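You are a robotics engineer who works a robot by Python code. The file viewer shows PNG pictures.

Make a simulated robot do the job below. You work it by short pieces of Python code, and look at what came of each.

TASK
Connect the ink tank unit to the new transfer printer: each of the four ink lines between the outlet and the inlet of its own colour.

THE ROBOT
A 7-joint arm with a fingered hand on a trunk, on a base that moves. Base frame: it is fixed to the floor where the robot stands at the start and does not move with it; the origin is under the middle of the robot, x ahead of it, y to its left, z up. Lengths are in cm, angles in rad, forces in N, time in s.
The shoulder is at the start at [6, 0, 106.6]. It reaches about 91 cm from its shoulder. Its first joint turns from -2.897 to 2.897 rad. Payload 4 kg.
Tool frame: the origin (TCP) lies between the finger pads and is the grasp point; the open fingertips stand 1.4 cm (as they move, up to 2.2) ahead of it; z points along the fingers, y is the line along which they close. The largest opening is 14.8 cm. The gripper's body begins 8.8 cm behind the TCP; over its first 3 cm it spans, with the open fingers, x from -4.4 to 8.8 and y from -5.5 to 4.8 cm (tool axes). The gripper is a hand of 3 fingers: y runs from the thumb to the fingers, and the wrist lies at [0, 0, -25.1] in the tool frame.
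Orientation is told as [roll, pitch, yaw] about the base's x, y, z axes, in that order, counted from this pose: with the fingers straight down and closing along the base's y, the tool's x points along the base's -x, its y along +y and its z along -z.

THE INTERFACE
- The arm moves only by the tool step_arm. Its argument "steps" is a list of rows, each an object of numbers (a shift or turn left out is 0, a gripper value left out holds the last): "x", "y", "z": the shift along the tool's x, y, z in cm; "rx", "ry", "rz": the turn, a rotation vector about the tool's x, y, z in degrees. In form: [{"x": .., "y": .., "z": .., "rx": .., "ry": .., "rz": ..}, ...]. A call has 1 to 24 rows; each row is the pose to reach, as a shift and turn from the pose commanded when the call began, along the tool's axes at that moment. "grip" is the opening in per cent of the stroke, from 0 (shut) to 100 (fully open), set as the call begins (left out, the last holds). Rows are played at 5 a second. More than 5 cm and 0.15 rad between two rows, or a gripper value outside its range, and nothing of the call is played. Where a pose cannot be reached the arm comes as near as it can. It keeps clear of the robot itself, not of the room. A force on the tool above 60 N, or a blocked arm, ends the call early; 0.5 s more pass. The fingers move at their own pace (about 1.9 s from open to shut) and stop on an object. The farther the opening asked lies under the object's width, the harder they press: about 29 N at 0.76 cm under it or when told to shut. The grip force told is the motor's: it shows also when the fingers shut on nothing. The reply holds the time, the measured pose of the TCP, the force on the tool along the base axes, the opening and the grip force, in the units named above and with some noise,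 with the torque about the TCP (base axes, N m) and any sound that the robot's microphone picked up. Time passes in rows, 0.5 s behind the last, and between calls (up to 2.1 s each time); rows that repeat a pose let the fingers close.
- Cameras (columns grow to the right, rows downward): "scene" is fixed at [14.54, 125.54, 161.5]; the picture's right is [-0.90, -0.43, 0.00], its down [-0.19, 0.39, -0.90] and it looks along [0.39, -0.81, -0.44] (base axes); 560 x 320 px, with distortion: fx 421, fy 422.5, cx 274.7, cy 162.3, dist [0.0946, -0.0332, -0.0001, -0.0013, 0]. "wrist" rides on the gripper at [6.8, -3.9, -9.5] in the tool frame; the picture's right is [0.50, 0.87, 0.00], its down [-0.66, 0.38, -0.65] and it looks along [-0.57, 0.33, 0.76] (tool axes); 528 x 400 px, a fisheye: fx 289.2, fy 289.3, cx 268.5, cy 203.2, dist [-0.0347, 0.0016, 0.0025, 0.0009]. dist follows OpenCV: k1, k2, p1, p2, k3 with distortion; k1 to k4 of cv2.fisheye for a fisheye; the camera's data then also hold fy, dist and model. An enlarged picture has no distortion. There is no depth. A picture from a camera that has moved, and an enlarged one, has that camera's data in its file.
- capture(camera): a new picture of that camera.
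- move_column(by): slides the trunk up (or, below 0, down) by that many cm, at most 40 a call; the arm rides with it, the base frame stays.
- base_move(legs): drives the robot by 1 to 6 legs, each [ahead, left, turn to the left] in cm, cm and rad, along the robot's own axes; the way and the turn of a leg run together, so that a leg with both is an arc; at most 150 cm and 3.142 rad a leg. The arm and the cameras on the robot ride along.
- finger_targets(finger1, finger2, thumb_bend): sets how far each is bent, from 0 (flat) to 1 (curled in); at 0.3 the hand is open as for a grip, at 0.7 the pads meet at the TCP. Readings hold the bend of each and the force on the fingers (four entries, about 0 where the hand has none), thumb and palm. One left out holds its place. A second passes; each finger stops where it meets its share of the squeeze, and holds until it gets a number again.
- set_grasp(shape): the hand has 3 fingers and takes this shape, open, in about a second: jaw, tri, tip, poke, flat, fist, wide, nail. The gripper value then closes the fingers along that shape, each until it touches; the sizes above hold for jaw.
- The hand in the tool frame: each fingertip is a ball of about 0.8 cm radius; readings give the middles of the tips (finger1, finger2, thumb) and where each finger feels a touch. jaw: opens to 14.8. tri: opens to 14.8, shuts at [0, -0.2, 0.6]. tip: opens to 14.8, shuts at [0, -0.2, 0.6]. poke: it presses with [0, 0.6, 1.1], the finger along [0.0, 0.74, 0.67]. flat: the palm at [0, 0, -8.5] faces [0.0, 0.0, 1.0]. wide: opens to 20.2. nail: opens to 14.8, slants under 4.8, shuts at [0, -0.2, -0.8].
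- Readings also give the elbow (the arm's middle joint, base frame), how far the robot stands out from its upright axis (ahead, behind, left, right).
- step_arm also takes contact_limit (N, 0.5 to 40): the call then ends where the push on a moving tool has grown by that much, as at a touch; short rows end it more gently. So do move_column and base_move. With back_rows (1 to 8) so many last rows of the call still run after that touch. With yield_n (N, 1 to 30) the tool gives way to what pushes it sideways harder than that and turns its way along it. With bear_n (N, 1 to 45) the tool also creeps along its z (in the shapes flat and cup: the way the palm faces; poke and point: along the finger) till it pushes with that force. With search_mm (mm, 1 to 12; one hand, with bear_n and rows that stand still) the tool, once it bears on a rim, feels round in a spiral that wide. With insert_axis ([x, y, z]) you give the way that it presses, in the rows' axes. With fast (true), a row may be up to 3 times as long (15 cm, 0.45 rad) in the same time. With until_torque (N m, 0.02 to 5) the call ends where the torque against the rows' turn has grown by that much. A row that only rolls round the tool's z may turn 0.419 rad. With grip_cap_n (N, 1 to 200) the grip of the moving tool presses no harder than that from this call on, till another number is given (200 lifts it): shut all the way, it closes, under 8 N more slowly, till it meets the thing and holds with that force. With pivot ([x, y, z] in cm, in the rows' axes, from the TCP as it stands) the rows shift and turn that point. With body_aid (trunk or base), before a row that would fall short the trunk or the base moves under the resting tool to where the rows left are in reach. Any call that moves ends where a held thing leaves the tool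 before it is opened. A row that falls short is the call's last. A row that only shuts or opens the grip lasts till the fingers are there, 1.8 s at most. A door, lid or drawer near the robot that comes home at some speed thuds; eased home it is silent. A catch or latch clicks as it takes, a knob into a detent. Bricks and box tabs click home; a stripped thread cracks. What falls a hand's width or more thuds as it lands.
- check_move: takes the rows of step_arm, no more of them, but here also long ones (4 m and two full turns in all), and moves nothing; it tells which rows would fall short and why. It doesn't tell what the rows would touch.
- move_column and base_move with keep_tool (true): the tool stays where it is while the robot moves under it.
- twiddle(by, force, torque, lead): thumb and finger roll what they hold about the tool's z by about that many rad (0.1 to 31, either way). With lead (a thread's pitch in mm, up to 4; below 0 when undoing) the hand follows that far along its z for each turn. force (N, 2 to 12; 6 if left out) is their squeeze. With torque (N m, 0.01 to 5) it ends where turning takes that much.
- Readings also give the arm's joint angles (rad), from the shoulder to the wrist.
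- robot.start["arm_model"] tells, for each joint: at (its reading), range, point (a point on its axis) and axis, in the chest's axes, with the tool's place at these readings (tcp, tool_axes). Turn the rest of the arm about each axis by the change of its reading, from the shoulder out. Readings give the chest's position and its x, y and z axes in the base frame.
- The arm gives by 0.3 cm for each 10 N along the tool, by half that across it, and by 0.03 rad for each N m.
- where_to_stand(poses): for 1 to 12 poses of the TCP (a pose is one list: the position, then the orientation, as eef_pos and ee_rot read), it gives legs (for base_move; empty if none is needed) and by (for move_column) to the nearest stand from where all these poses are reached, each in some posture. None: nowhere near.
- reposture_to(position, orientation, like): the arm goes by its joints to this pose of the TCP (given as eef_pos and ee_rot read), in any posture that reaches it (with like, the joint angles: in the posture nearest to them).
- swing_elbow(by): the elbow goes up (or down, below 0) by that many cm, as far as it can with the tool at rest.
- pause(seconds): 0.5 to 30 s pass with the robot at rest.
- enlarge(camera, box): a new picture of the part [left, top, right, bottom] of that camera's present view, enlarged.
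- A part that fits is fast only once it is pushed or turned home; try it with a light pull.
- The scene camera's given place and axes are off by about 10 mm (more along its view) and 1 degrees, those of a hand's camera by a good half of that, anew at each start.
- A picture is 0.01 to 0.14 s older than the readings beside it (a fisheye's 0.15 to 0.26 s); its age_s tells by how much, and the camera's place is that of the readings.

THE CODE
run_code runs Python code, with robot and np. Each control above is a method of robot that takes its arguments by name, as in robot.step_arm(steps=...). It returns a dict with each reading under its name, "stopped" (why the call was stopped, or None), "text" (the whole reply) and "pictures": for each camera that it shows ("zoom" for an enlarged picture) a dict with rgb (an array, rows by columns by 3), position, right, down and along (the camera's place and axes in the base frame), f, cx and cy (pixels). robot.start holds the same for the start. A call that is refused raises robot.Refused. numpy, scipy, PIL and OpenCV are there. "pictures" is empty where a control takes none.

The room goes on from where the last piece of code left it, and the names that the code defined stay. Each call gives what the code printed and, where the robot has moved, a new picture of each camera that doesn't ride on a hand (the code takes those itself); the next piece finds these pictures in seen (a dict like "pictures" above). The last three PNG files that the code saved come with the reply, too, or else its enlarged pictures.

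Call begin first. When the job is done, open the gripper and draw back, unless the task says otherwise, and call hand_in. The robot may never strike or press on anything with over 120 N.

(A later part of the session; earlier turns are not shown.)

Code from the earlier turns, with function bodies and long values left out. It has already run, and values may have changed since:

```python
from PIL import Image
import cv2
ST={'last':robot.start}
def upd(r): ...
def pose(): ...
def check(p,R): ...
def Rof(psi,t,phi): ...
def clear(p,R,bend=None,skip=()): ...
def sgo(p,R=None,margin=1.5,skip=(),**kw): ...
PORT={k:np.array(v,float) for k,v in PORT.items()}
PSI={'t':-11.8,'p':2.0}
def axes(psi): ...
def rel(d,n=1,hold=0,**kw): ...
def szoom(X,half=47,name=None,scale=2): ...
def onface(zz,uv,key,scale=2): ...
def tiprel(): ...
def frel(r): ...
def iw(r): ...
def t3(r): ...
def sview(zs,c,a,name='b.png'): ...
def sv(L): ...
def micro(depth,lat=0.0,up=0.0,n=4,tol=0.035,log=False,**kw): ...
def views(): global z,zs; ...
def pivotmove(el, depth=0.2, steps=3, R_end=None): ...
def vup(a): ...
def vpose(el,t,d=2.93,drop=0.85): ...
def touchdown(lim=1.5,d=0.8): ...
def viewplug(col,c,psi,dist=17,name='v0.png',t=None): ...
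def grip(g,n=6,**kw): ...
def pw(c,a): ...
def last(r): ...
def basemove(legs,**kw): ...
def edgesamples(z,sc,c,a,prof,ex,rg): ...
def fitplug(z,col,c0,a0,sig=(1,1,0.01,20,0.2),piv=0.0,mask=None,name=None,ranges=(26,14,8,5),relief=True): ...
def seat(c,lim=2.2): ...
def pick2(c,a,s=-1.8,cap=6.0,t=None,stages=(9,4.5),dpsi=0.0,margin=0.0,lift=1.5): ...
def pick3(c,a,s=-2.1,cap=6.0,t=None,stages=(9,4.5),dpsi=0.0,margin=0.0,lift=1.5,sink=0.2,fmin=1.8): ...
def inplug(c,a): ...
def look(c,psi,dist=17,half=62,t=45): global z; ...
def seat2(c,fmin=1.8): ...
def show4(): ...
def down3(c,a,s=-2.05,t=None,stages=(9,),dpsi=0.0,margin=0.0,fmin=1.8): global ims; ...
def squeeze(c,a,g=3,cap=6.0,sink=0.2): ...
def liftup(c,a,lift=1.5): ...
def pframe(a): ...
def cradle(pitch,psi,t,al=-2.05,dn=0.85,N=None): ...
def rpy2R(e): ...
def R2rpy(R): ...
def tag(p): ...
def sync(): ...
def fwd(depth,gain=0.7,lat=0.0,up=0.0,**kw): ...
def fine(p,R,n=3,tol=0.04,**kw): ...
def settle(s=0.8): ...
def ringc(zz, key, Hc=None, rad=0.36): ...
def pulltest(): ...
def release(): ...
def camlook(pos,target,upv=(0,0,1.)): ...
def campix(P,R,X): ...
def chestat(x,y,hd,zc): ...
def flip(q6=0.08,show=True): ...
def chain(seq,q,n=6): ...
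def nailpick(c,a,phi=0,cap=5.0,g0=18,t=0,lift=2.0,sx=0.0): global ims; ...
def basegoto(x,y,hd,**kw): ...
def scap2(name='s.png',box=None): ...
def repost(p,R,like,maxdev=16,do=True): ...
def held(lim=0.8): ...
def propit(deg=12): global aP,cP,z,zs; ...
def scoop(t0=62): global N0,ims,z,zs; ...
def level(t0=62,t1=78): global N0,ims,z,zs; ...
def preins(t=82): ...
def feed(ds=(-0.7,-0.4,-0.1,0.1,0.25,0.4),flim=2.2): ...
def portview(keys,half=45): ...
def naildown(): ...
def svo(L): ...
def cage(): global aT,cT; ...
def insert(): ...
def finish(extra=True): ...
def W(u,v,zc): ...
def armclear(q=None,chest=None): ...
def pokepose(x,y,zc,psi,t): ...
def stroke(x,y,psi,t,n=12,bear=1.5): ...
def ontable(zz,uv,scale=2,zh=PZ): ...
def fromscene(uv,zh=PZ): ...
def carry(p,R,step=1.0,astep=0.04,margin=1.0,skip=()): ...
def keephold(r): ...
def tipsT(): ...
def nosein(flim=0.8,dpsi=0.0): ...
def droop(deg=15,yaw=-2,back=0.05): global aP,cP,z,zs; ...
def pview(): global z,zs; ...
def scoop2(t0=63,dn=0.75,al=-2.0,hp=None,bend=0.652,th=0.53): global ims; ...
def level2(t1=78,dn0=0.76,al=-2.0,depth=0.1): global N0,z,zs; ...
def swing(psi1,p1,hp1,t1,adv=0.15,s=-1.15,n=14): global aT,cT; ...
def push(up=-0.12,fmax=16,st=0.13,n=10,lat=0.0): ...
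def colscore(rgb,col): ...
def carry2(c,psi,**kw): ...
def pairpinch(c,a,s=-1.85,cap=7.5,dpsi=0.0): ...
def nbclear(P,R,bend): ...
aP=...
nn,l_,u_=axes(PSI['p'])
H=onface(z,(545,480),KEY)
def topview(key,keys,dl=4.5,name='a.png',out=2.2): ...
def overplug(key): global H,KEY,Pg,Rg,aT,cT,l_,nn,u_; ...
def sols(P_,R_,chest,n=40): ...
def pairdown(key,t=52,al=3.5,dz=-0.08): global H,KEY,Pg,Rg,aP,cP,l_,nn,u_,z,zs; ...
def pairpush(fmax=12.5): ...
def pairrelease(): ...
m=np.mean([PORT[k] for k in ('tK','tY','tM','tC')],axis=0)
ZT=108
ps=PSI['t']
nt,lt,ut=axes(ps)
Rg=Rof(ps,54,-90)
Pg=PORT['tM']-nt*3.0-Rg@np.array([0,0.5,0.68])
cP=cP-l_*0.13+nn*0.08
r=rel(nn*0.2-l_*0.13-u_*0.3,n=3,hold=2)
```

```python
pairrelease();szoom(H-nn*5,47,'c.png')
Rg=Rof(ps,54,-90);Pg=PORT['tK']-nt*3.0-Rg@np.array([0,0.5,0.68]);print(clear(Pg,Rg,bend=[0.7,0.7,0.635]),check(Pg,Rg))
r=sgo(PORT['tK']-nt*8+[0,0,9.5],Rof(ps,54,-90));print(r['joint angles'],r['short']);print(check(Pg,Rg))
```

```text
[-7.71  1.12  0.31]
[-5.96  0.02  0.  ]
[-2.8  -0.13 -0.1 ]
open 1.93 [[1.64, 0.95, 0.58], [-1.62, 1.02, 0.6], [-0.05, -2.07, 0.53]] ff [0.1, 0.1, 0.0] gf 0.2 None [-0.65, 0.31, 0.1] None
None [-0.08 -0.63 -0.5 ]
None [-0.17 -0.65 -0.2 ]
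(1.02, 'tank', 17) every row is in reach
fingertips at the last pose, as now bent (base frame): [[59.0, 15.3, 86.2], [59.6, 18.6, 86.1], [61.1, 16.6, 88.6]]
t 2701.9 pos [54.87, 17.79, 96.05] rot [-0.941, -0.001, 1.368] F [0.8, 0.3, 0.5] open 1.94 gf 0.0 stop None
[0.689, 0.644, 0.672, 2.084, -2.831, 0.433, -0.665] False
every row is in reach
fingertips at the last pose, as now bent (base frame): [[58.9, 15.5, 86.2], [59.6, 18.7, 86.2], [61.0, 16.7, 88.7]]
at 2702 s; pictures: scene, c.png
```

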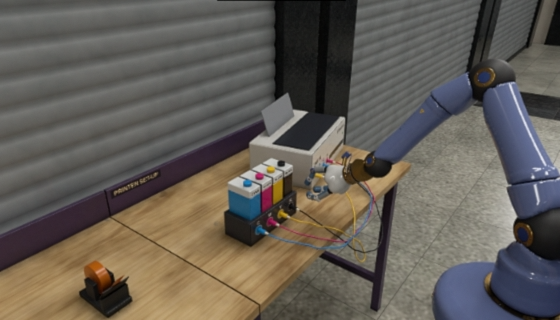

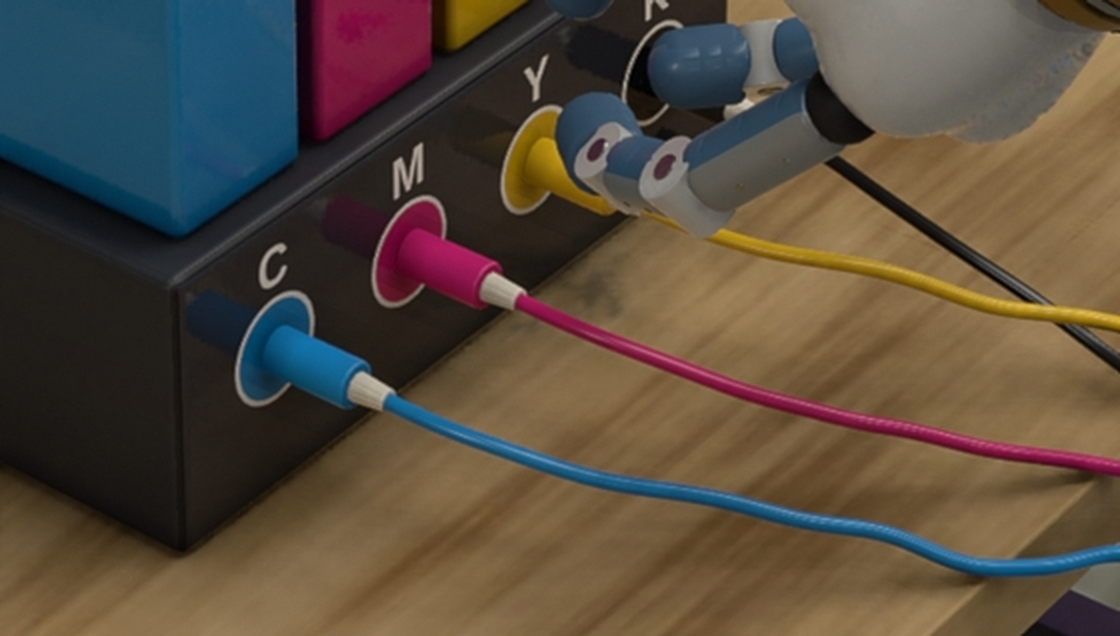

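```python
r=sgo(PORT['tK']-nt*9+[0,0,12],Rof(ps,52,-90))
r=basemove([[2,-15,0]],keep_tool=True);sync();print(r['joint angles']);print(check(Pg,Rg))
if r['joint angles'][4]>-2.78:
    pairdown('tK',t=54);print(ST['last']['joint angles']);szoom(H-nn*5,47,'c.png')
```

```text
t 2702.5 pos [53.96, 18.17, 98.62] rot [-0.906, -0.006, 1.367] F [-0.1, -0.5, -0.7] open 1.94 gf 0.1 stop None
base [-9.74, 20.76, -0.198] [-9.21, 21.09, 109.9] None [53.72, 17.97, 98.61]
[0.307, 0.517, 0.67, 2.136, -2.274, 0.56, -0.859]
every row is in reach
fingertips at the last pose, as now bent (base frame): [[59.1, 15.4, 86.2], [59.7, 18.6, 86.2], [61.2, 16.7, 88.7]]
[58.98 17.07 87.35] (1.58, 'tank', 17)
t 2708.3 pos [58.02, 17.2, 91.62] rot [-0.944, -0.001, 1.364] F [0.2, -0.7, -0.3] open 1.94 gf 0.1 stop None
t 2711.6 pos [58.87, 17.42, 87.7] rot [-0.943, -0.001, 1.373] F [-0.8, -0.8, -0.2] open 1.77 gf 0.0 stop None
open 1.77 [[1.49, 0.84, 0.59], [-1.5, 0.94, 0.65], [-0.05, -2.07, 0.53]] ff [0.1, 0.0, 0.1] gf 0.0 None [-0.08, 0.07, -0.16] None
tips in plug frame: along [-2.57 -2.59 -0.92] lat [-1.32  1.67  0.23] up [ 0.09 -0.04  2.47]
[0.251, 0.913, 0.607, 1.95, -2.571, 0.747, -0.757]
at 2712 s; pictures: scene, v0.png, b.png, c.png
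```

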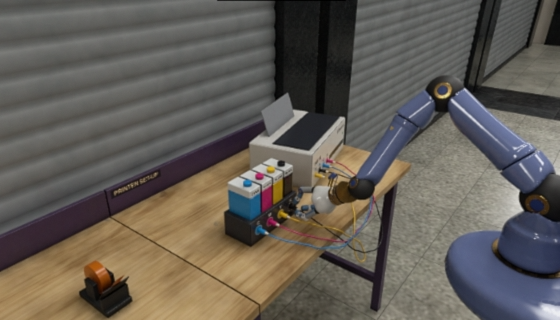

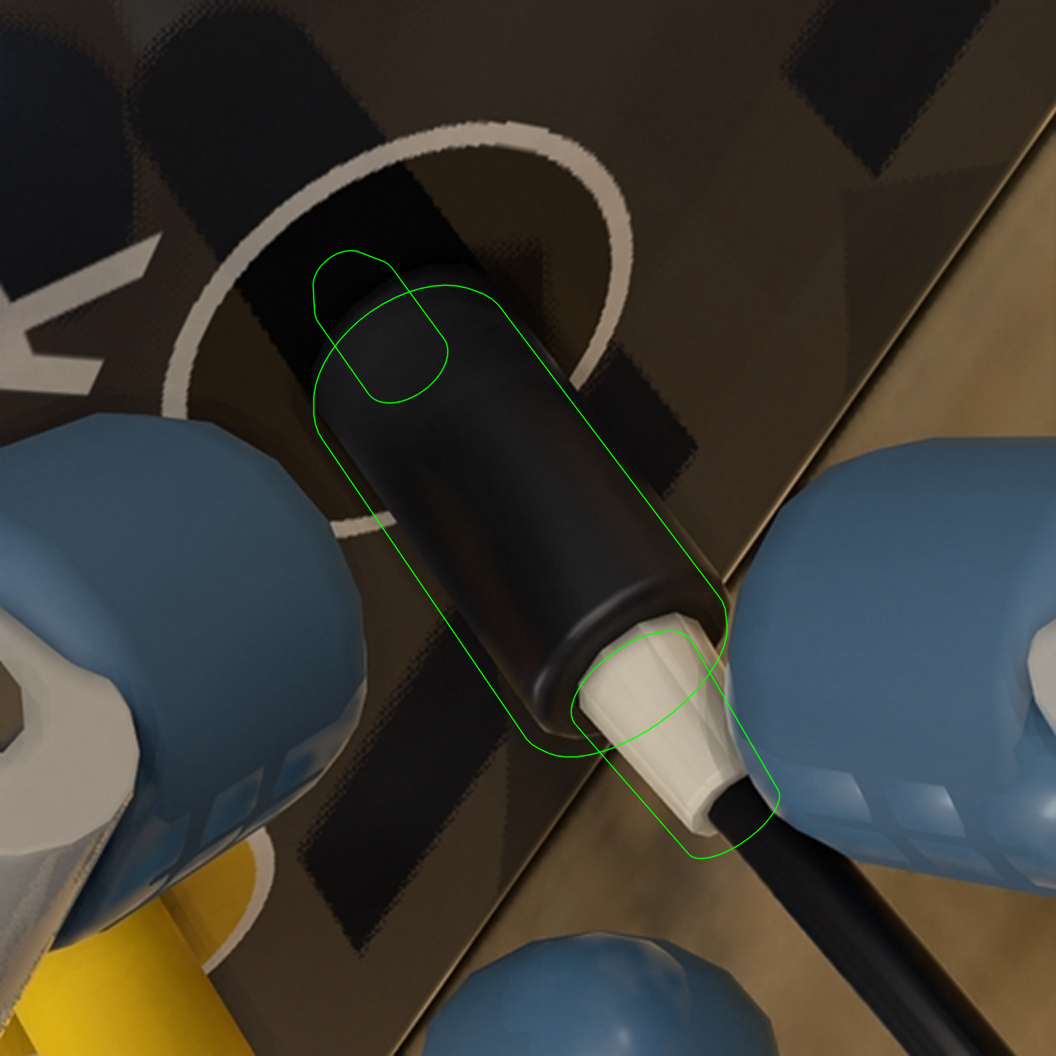

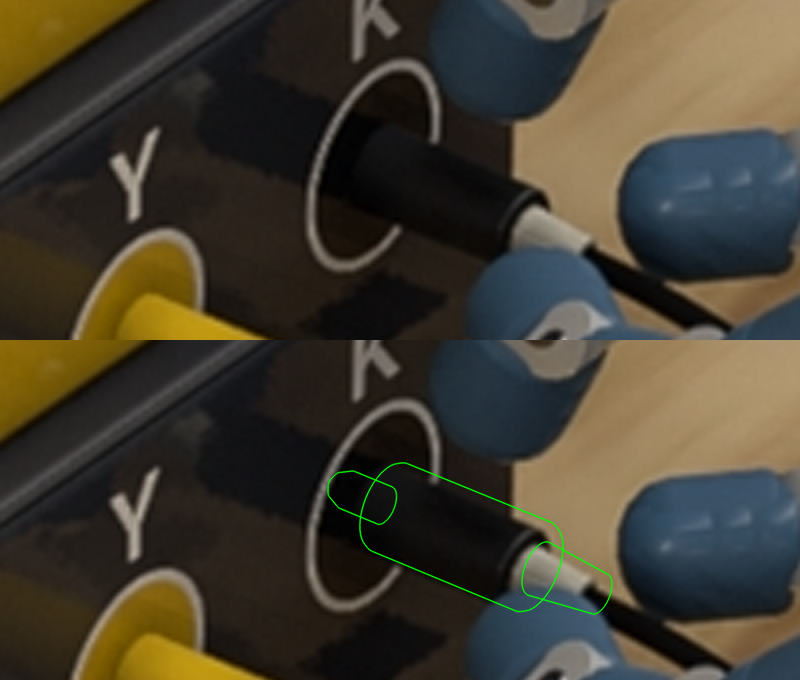

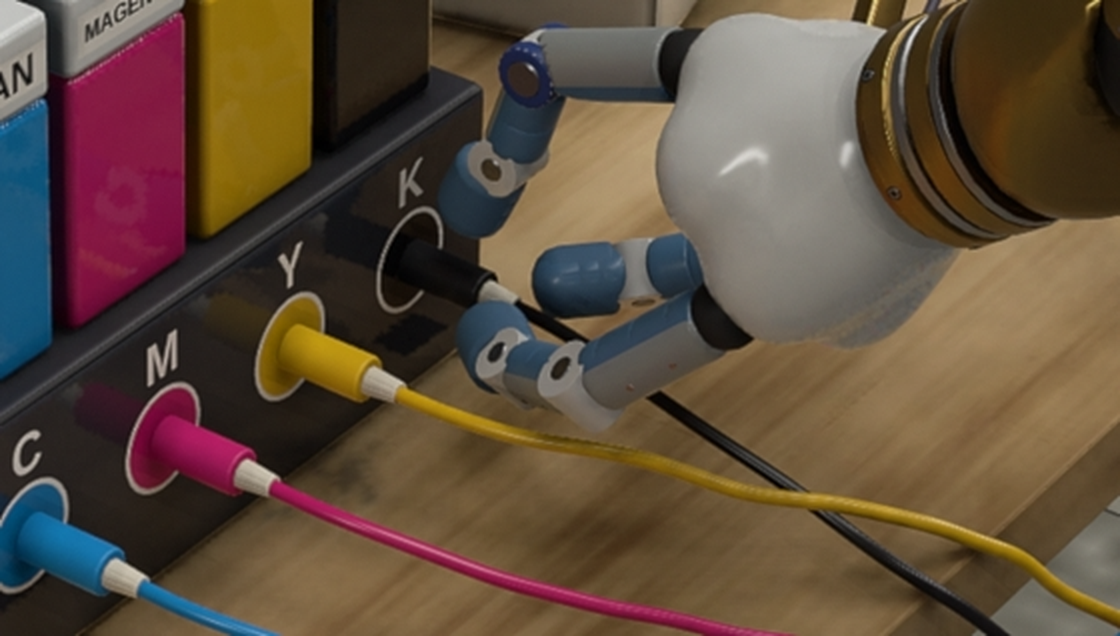

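```python
cP=cP-l_*0.08+nn*0.08
r=rel(nn*0.36-l_*0.25-u_*0.38,n=3,hold=2);sync();inplug(cP,aP)
pairpush(fmax=11.5)
```

```text
tips in plug frame: along [-2.33 -2.35 -0.68] lat [-1.59  1.4  -0.03] up [-0.34 -0.46  2.05]
open 1.09 [[0.82, 0.39, 0.65], [-0.92, 0.5, 0.74], [-0.05, -2.07, 0.53]] ff [4.5, 5.7, 0.1] gf 4.8 [[0.24, 0.56, 0.84], [-0.48, 0.52, 0.75], None] [-2.55, 1.13, 0.35] None
tips in plug frame: along [-2.08 -2.08 -0.74] lat [-0.95  0.79 -0.07] up [-0.04 -0.18  2.02]
[-2.73  0.59  0.35]
  along [-2.04 -2.03] up [-0.03 -0.18] lat [-0.89  0.85] F [-4.82  0.14 -0.22] [5.4, 6.0, 0.0] []
  along [-2.09 -2.09] up [ 0.14 -0.  ] lat [-0.91  0.83] F [-6.24 -0.16  0.39] [5.6, 6.4, 0.0] []
  along [-2.07 -2.07] up [0.16 0.02] lat [-0.9   0.84] F [-6.64  0.04  0.6 ] [5.8, 6.6, 0.1] []
  along [-1.91 -1.77] up [0.18 0.26] lat [-0.76  0.88] F [-5.53  0.23  0.5 ] [4.8, 4.3, 0.1] []
  along [-1.9  -1.76] up [0.18 0.26] lat [-0.75  0.89] F [-5.27 -0.77  0.34] [4.8, 4.4, 0.0] []
  along [-1.8  -1.72] up [0.19 0.28] lat [-0.85  0.84] F [-7.98 -1.52  0.86] [7.5, 5.0, 0.0] []
  along [-1.87 -1.71] up [0.2 0.3] lat [-0.74  0.84] F [-9.18 -1.78  0.46] [7.8, 5.4, 0.0] []
  along [-1.74 -1.63] up [0.34 0.37] lat [-0.67  1.03] F [-11.6   -2.17   2.45] [9.5, 6.5, 0.1] []
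at 2725 s; pictures: scene, v0.png, b.png
```

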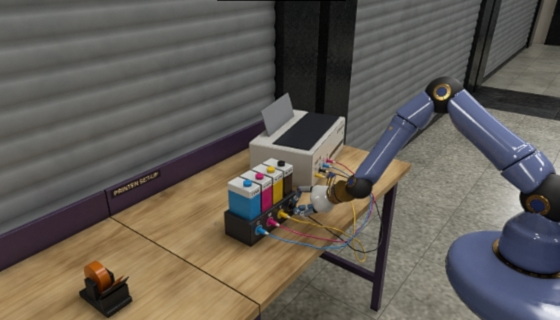

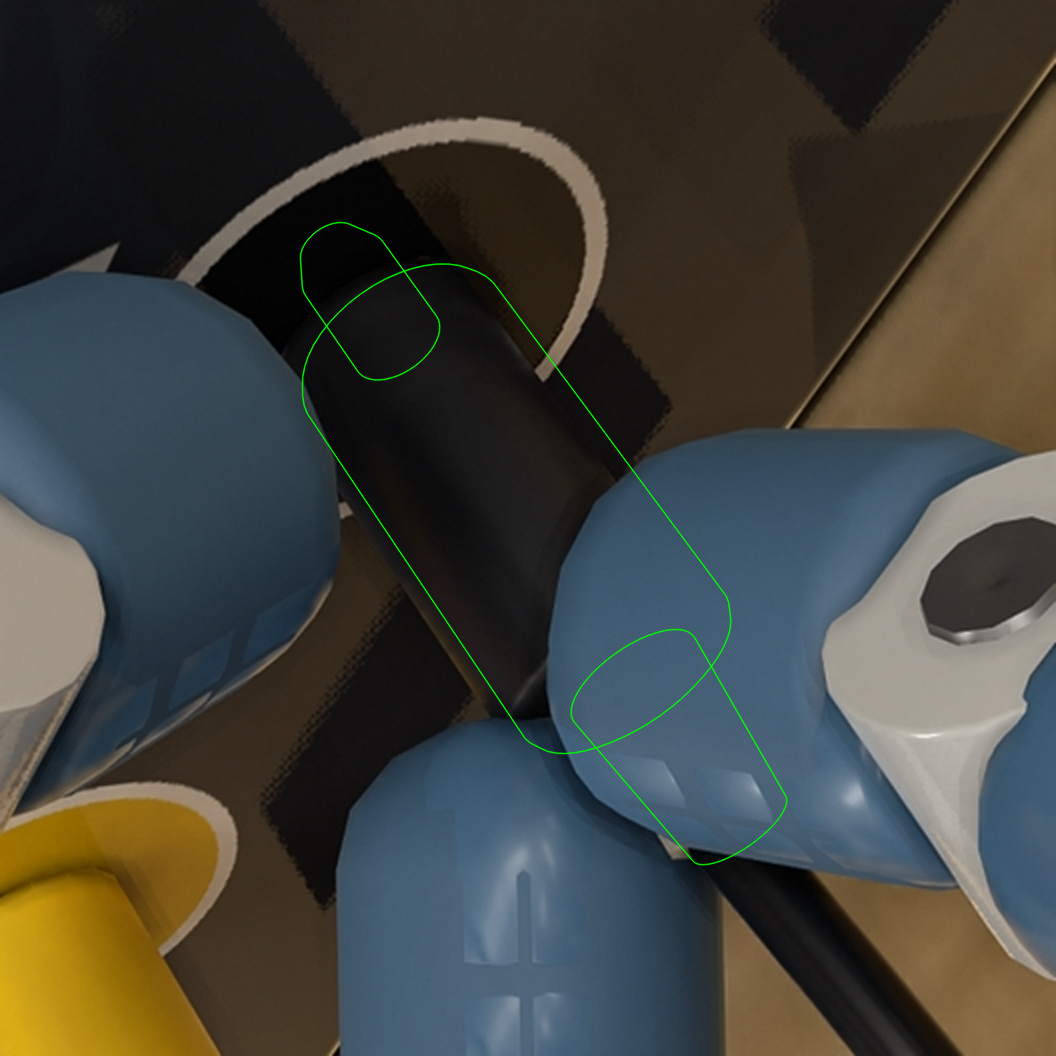

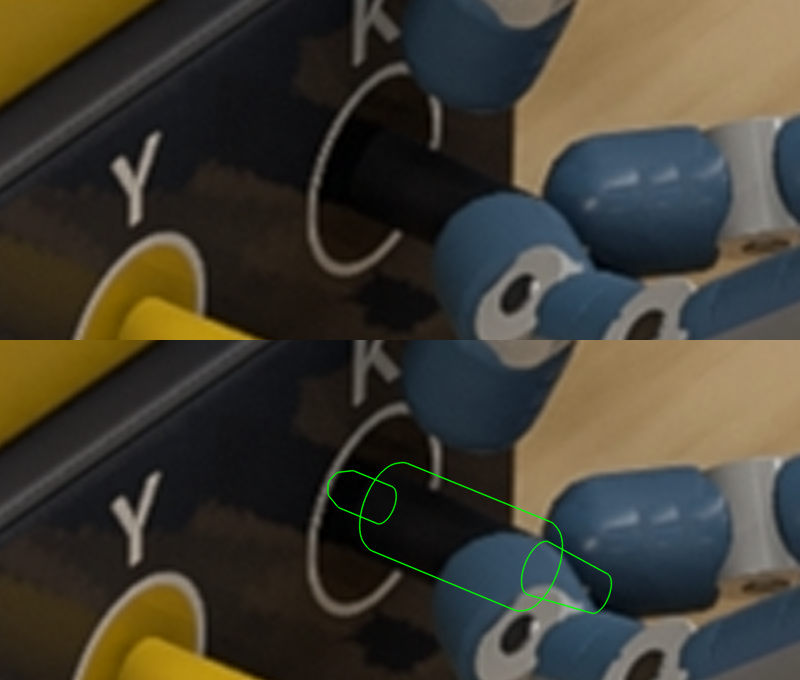

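```python
pairrelease()
r=sgo(m-nt*11+[0,0,21],Rof(ps,42,-90));print(r['joint angles'],r['short'])
Rt=Rof(PSI['t'],22,-90);cam=m-nt*2.6-lt*3.5;Pt=cam-Rt@np.array([6.8,-3.9,-9.5]);Pt[2]=ZT;tx=check(Pt,Rt);print(tx)
if 'every row' in tx: topview('t',['tC','tM','tY','tK'],dl=3.5,out=2.6)
```

```text
[-8.48 -2.29  0.14]
[-4.68 -0.59  0.04]
[-1.2  -0.7  -0.08]
open 1.95 [[1.58, 0.88, 0.64], [-1.69, 0.85, 0.59], [-0.05, -2.07, 0.53]] ff [0.0, 0.1, 0.1] gf 0.1 None [-0.51, -0.11, 0.12] None
None [-0.3   0.45 -0.6 ]
None [ 0.12 -0.08 -0.6 ]
t 2736.0 pos [53.74, 26.34, 107.68] rot [-0.733, 0.001, 1.365] F [-0.1, 0.2, -0.3] open 1.92 gf 0.0 stop None
[0.152, 0.361, 0.721, 1.869, -1.148, 0.588, -1.813] False
every row is in reach
fingertips at the last pose, as now bent (base frame): [[61.4, 26.7, 107.0], [62.0, 30.0, 107.0], [64.5, 27.8, 108.1]]
t 2737.3 pos [62.29, 28.17, 107.85] rot [-0.378, 0.0, 1.373] F [0.8, -0.3, 0.3] open 1.92 gf 0.1 stop None
at 2738 s; pictures: scene, a.png
```

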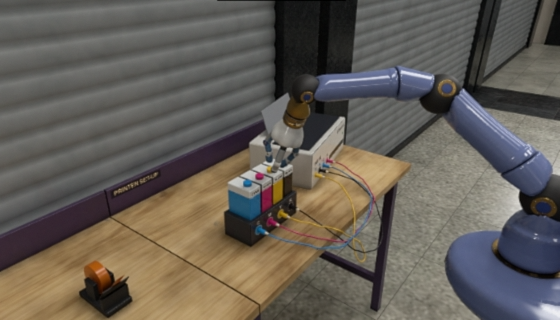

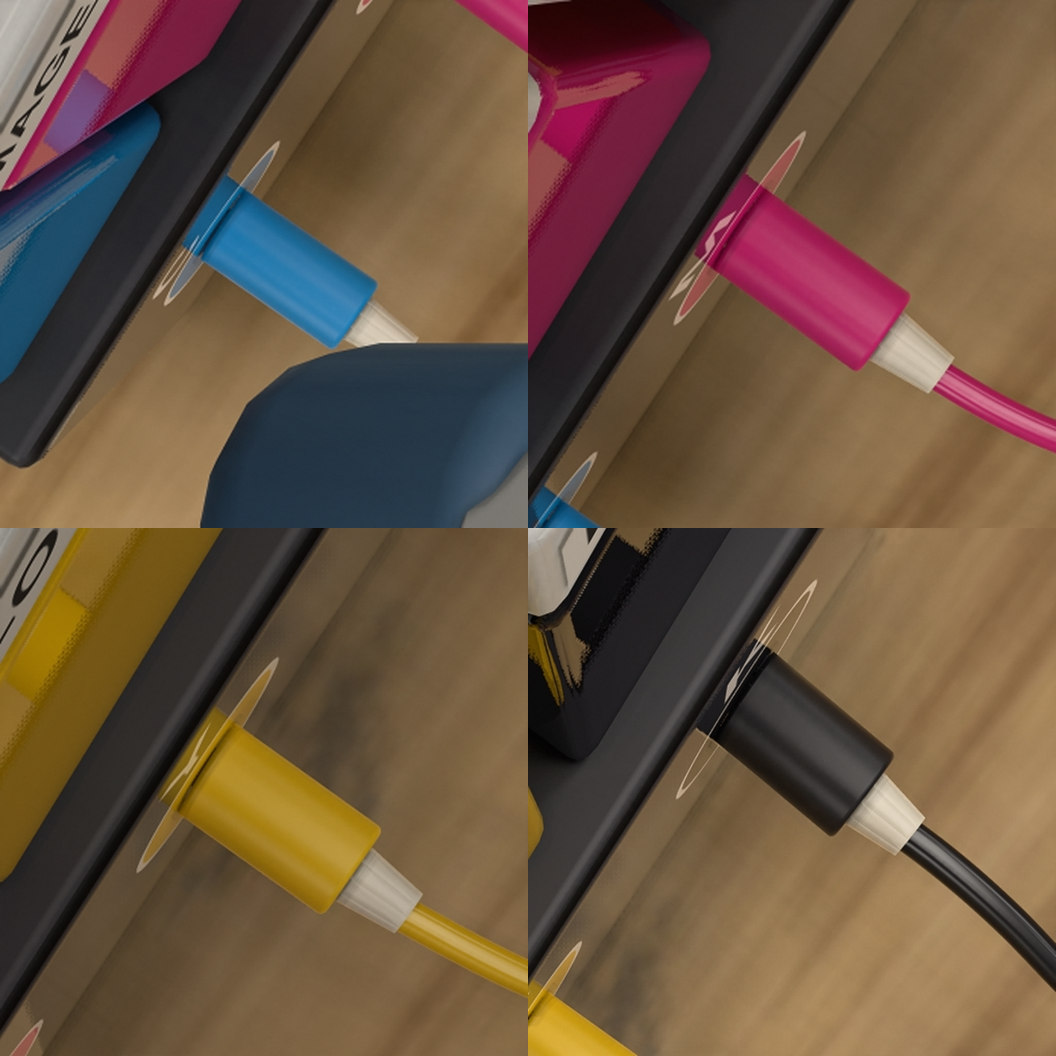

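```python
r=sgo([46,24,116],Rof(ps,35,-90))
r=grip(100,9,grip_cap_n=200)
r=basemove([[-12,0,0]]);sync();print(pose()[0],r['opening'])
r=upd(robot.pause(seconds=8));print([s for s in r['text'].split('\n') if 'heard' in s])
s0=np.asarray(robot.start['pictures']['scene']['rgb']).astype(np.uint8);s1=np.asarray(robot.capture(camera='scene')['pictures']['scene']['rgb']).astype(np.uint8)
Image.fromarray(cv2.resize(np.vstack([s0,s1]),None,fx=2,fy=2,interpolation=cv2.INTER_CUBIC)).save('a.png')
szoom(np.array([56,6,82.]),100,'b.png')
szoom(PORT['pK']-axes(PSI['p'])[0]*3+[0,-2,0],30,'c.png')
```

```text
t 2739.9 pos [46.04, 24.03, 116.04] rot [-0.61, -0.004, 1.37] F [0.5, 0.0, 0.7] open 1.92 gf 0.1 stop None
base [-21.27, 23.5, -0.202] [-21.27, 23.45, 109.94] None [34.16, 26.51, 115.95]
[ 34.12  26.59 116.04] 14.69
[]
at 2754 s; pictures: scene, a.png, b.png, c.png
```

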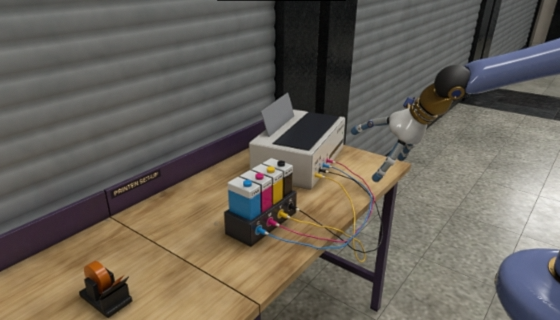

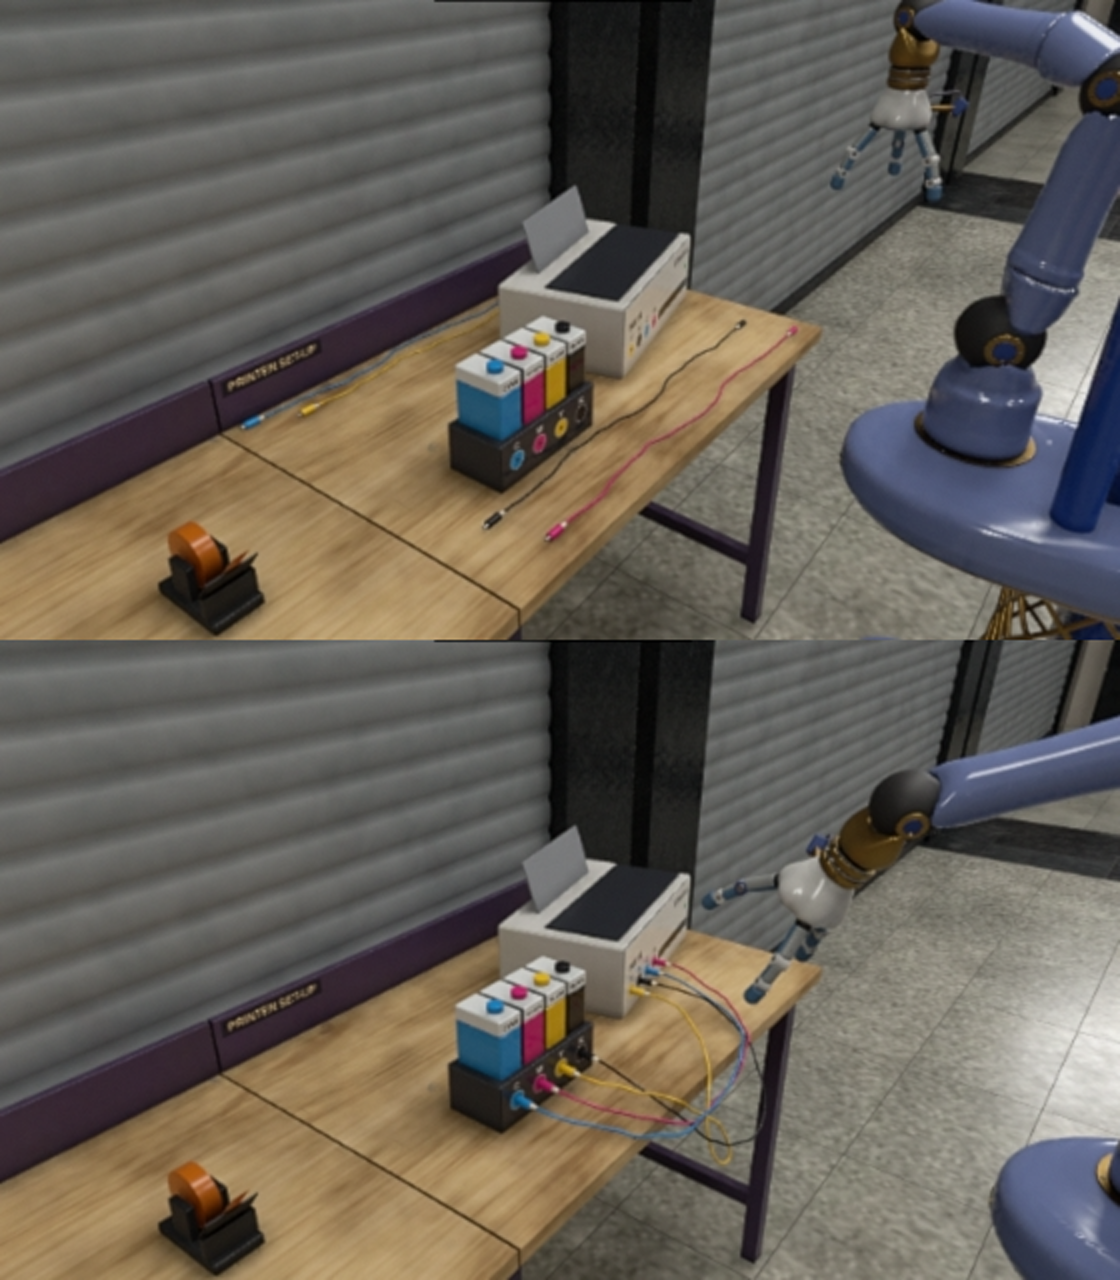

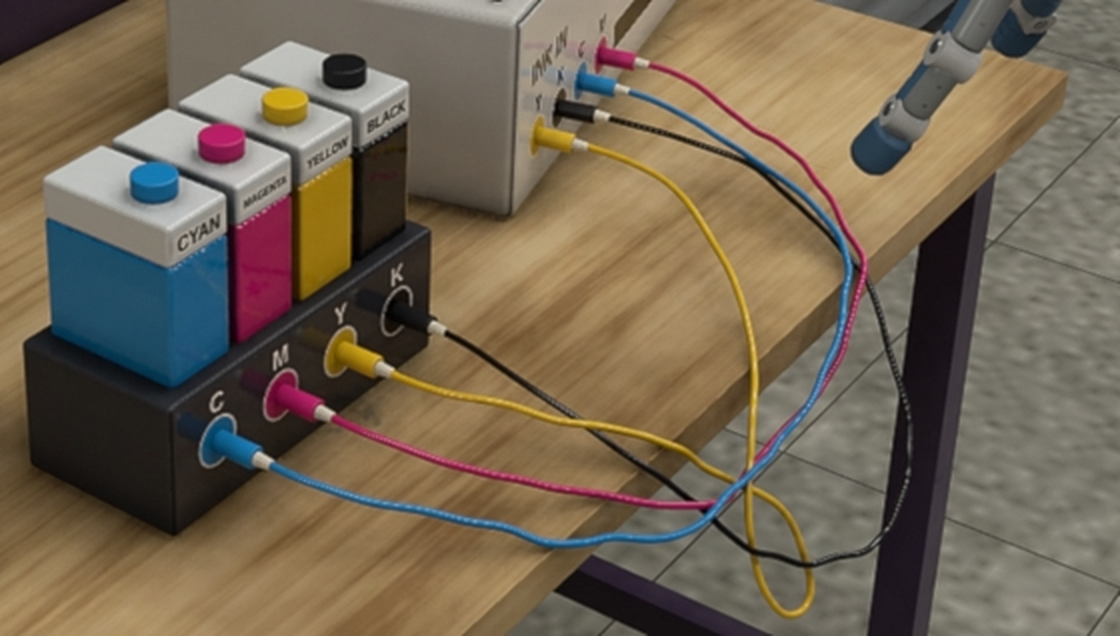

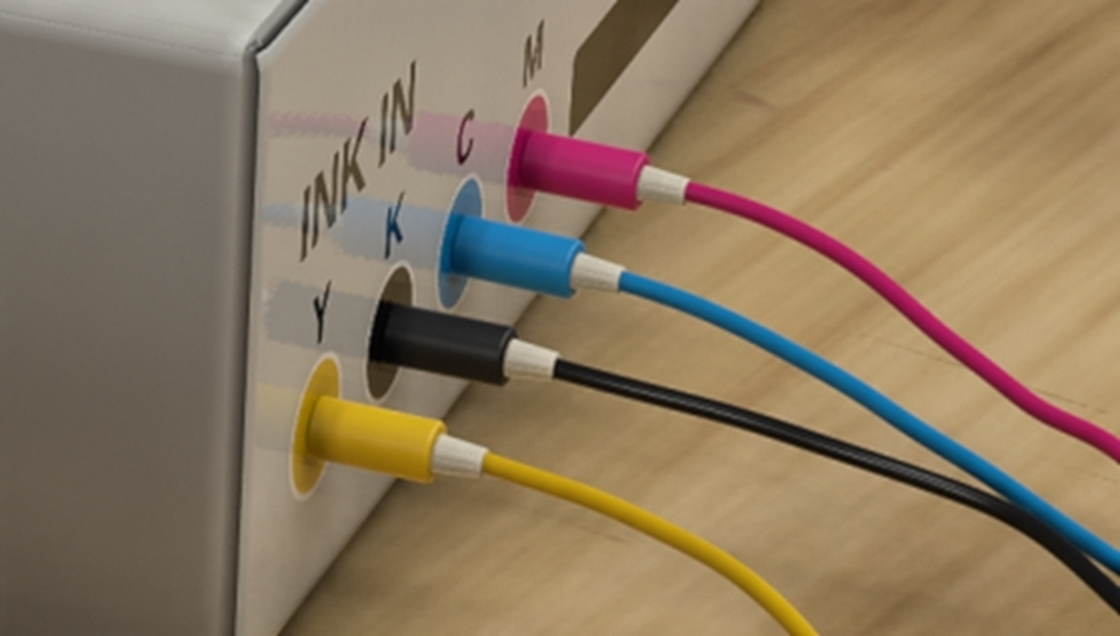

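Request:
hand_in()

```text
Handed in.
```

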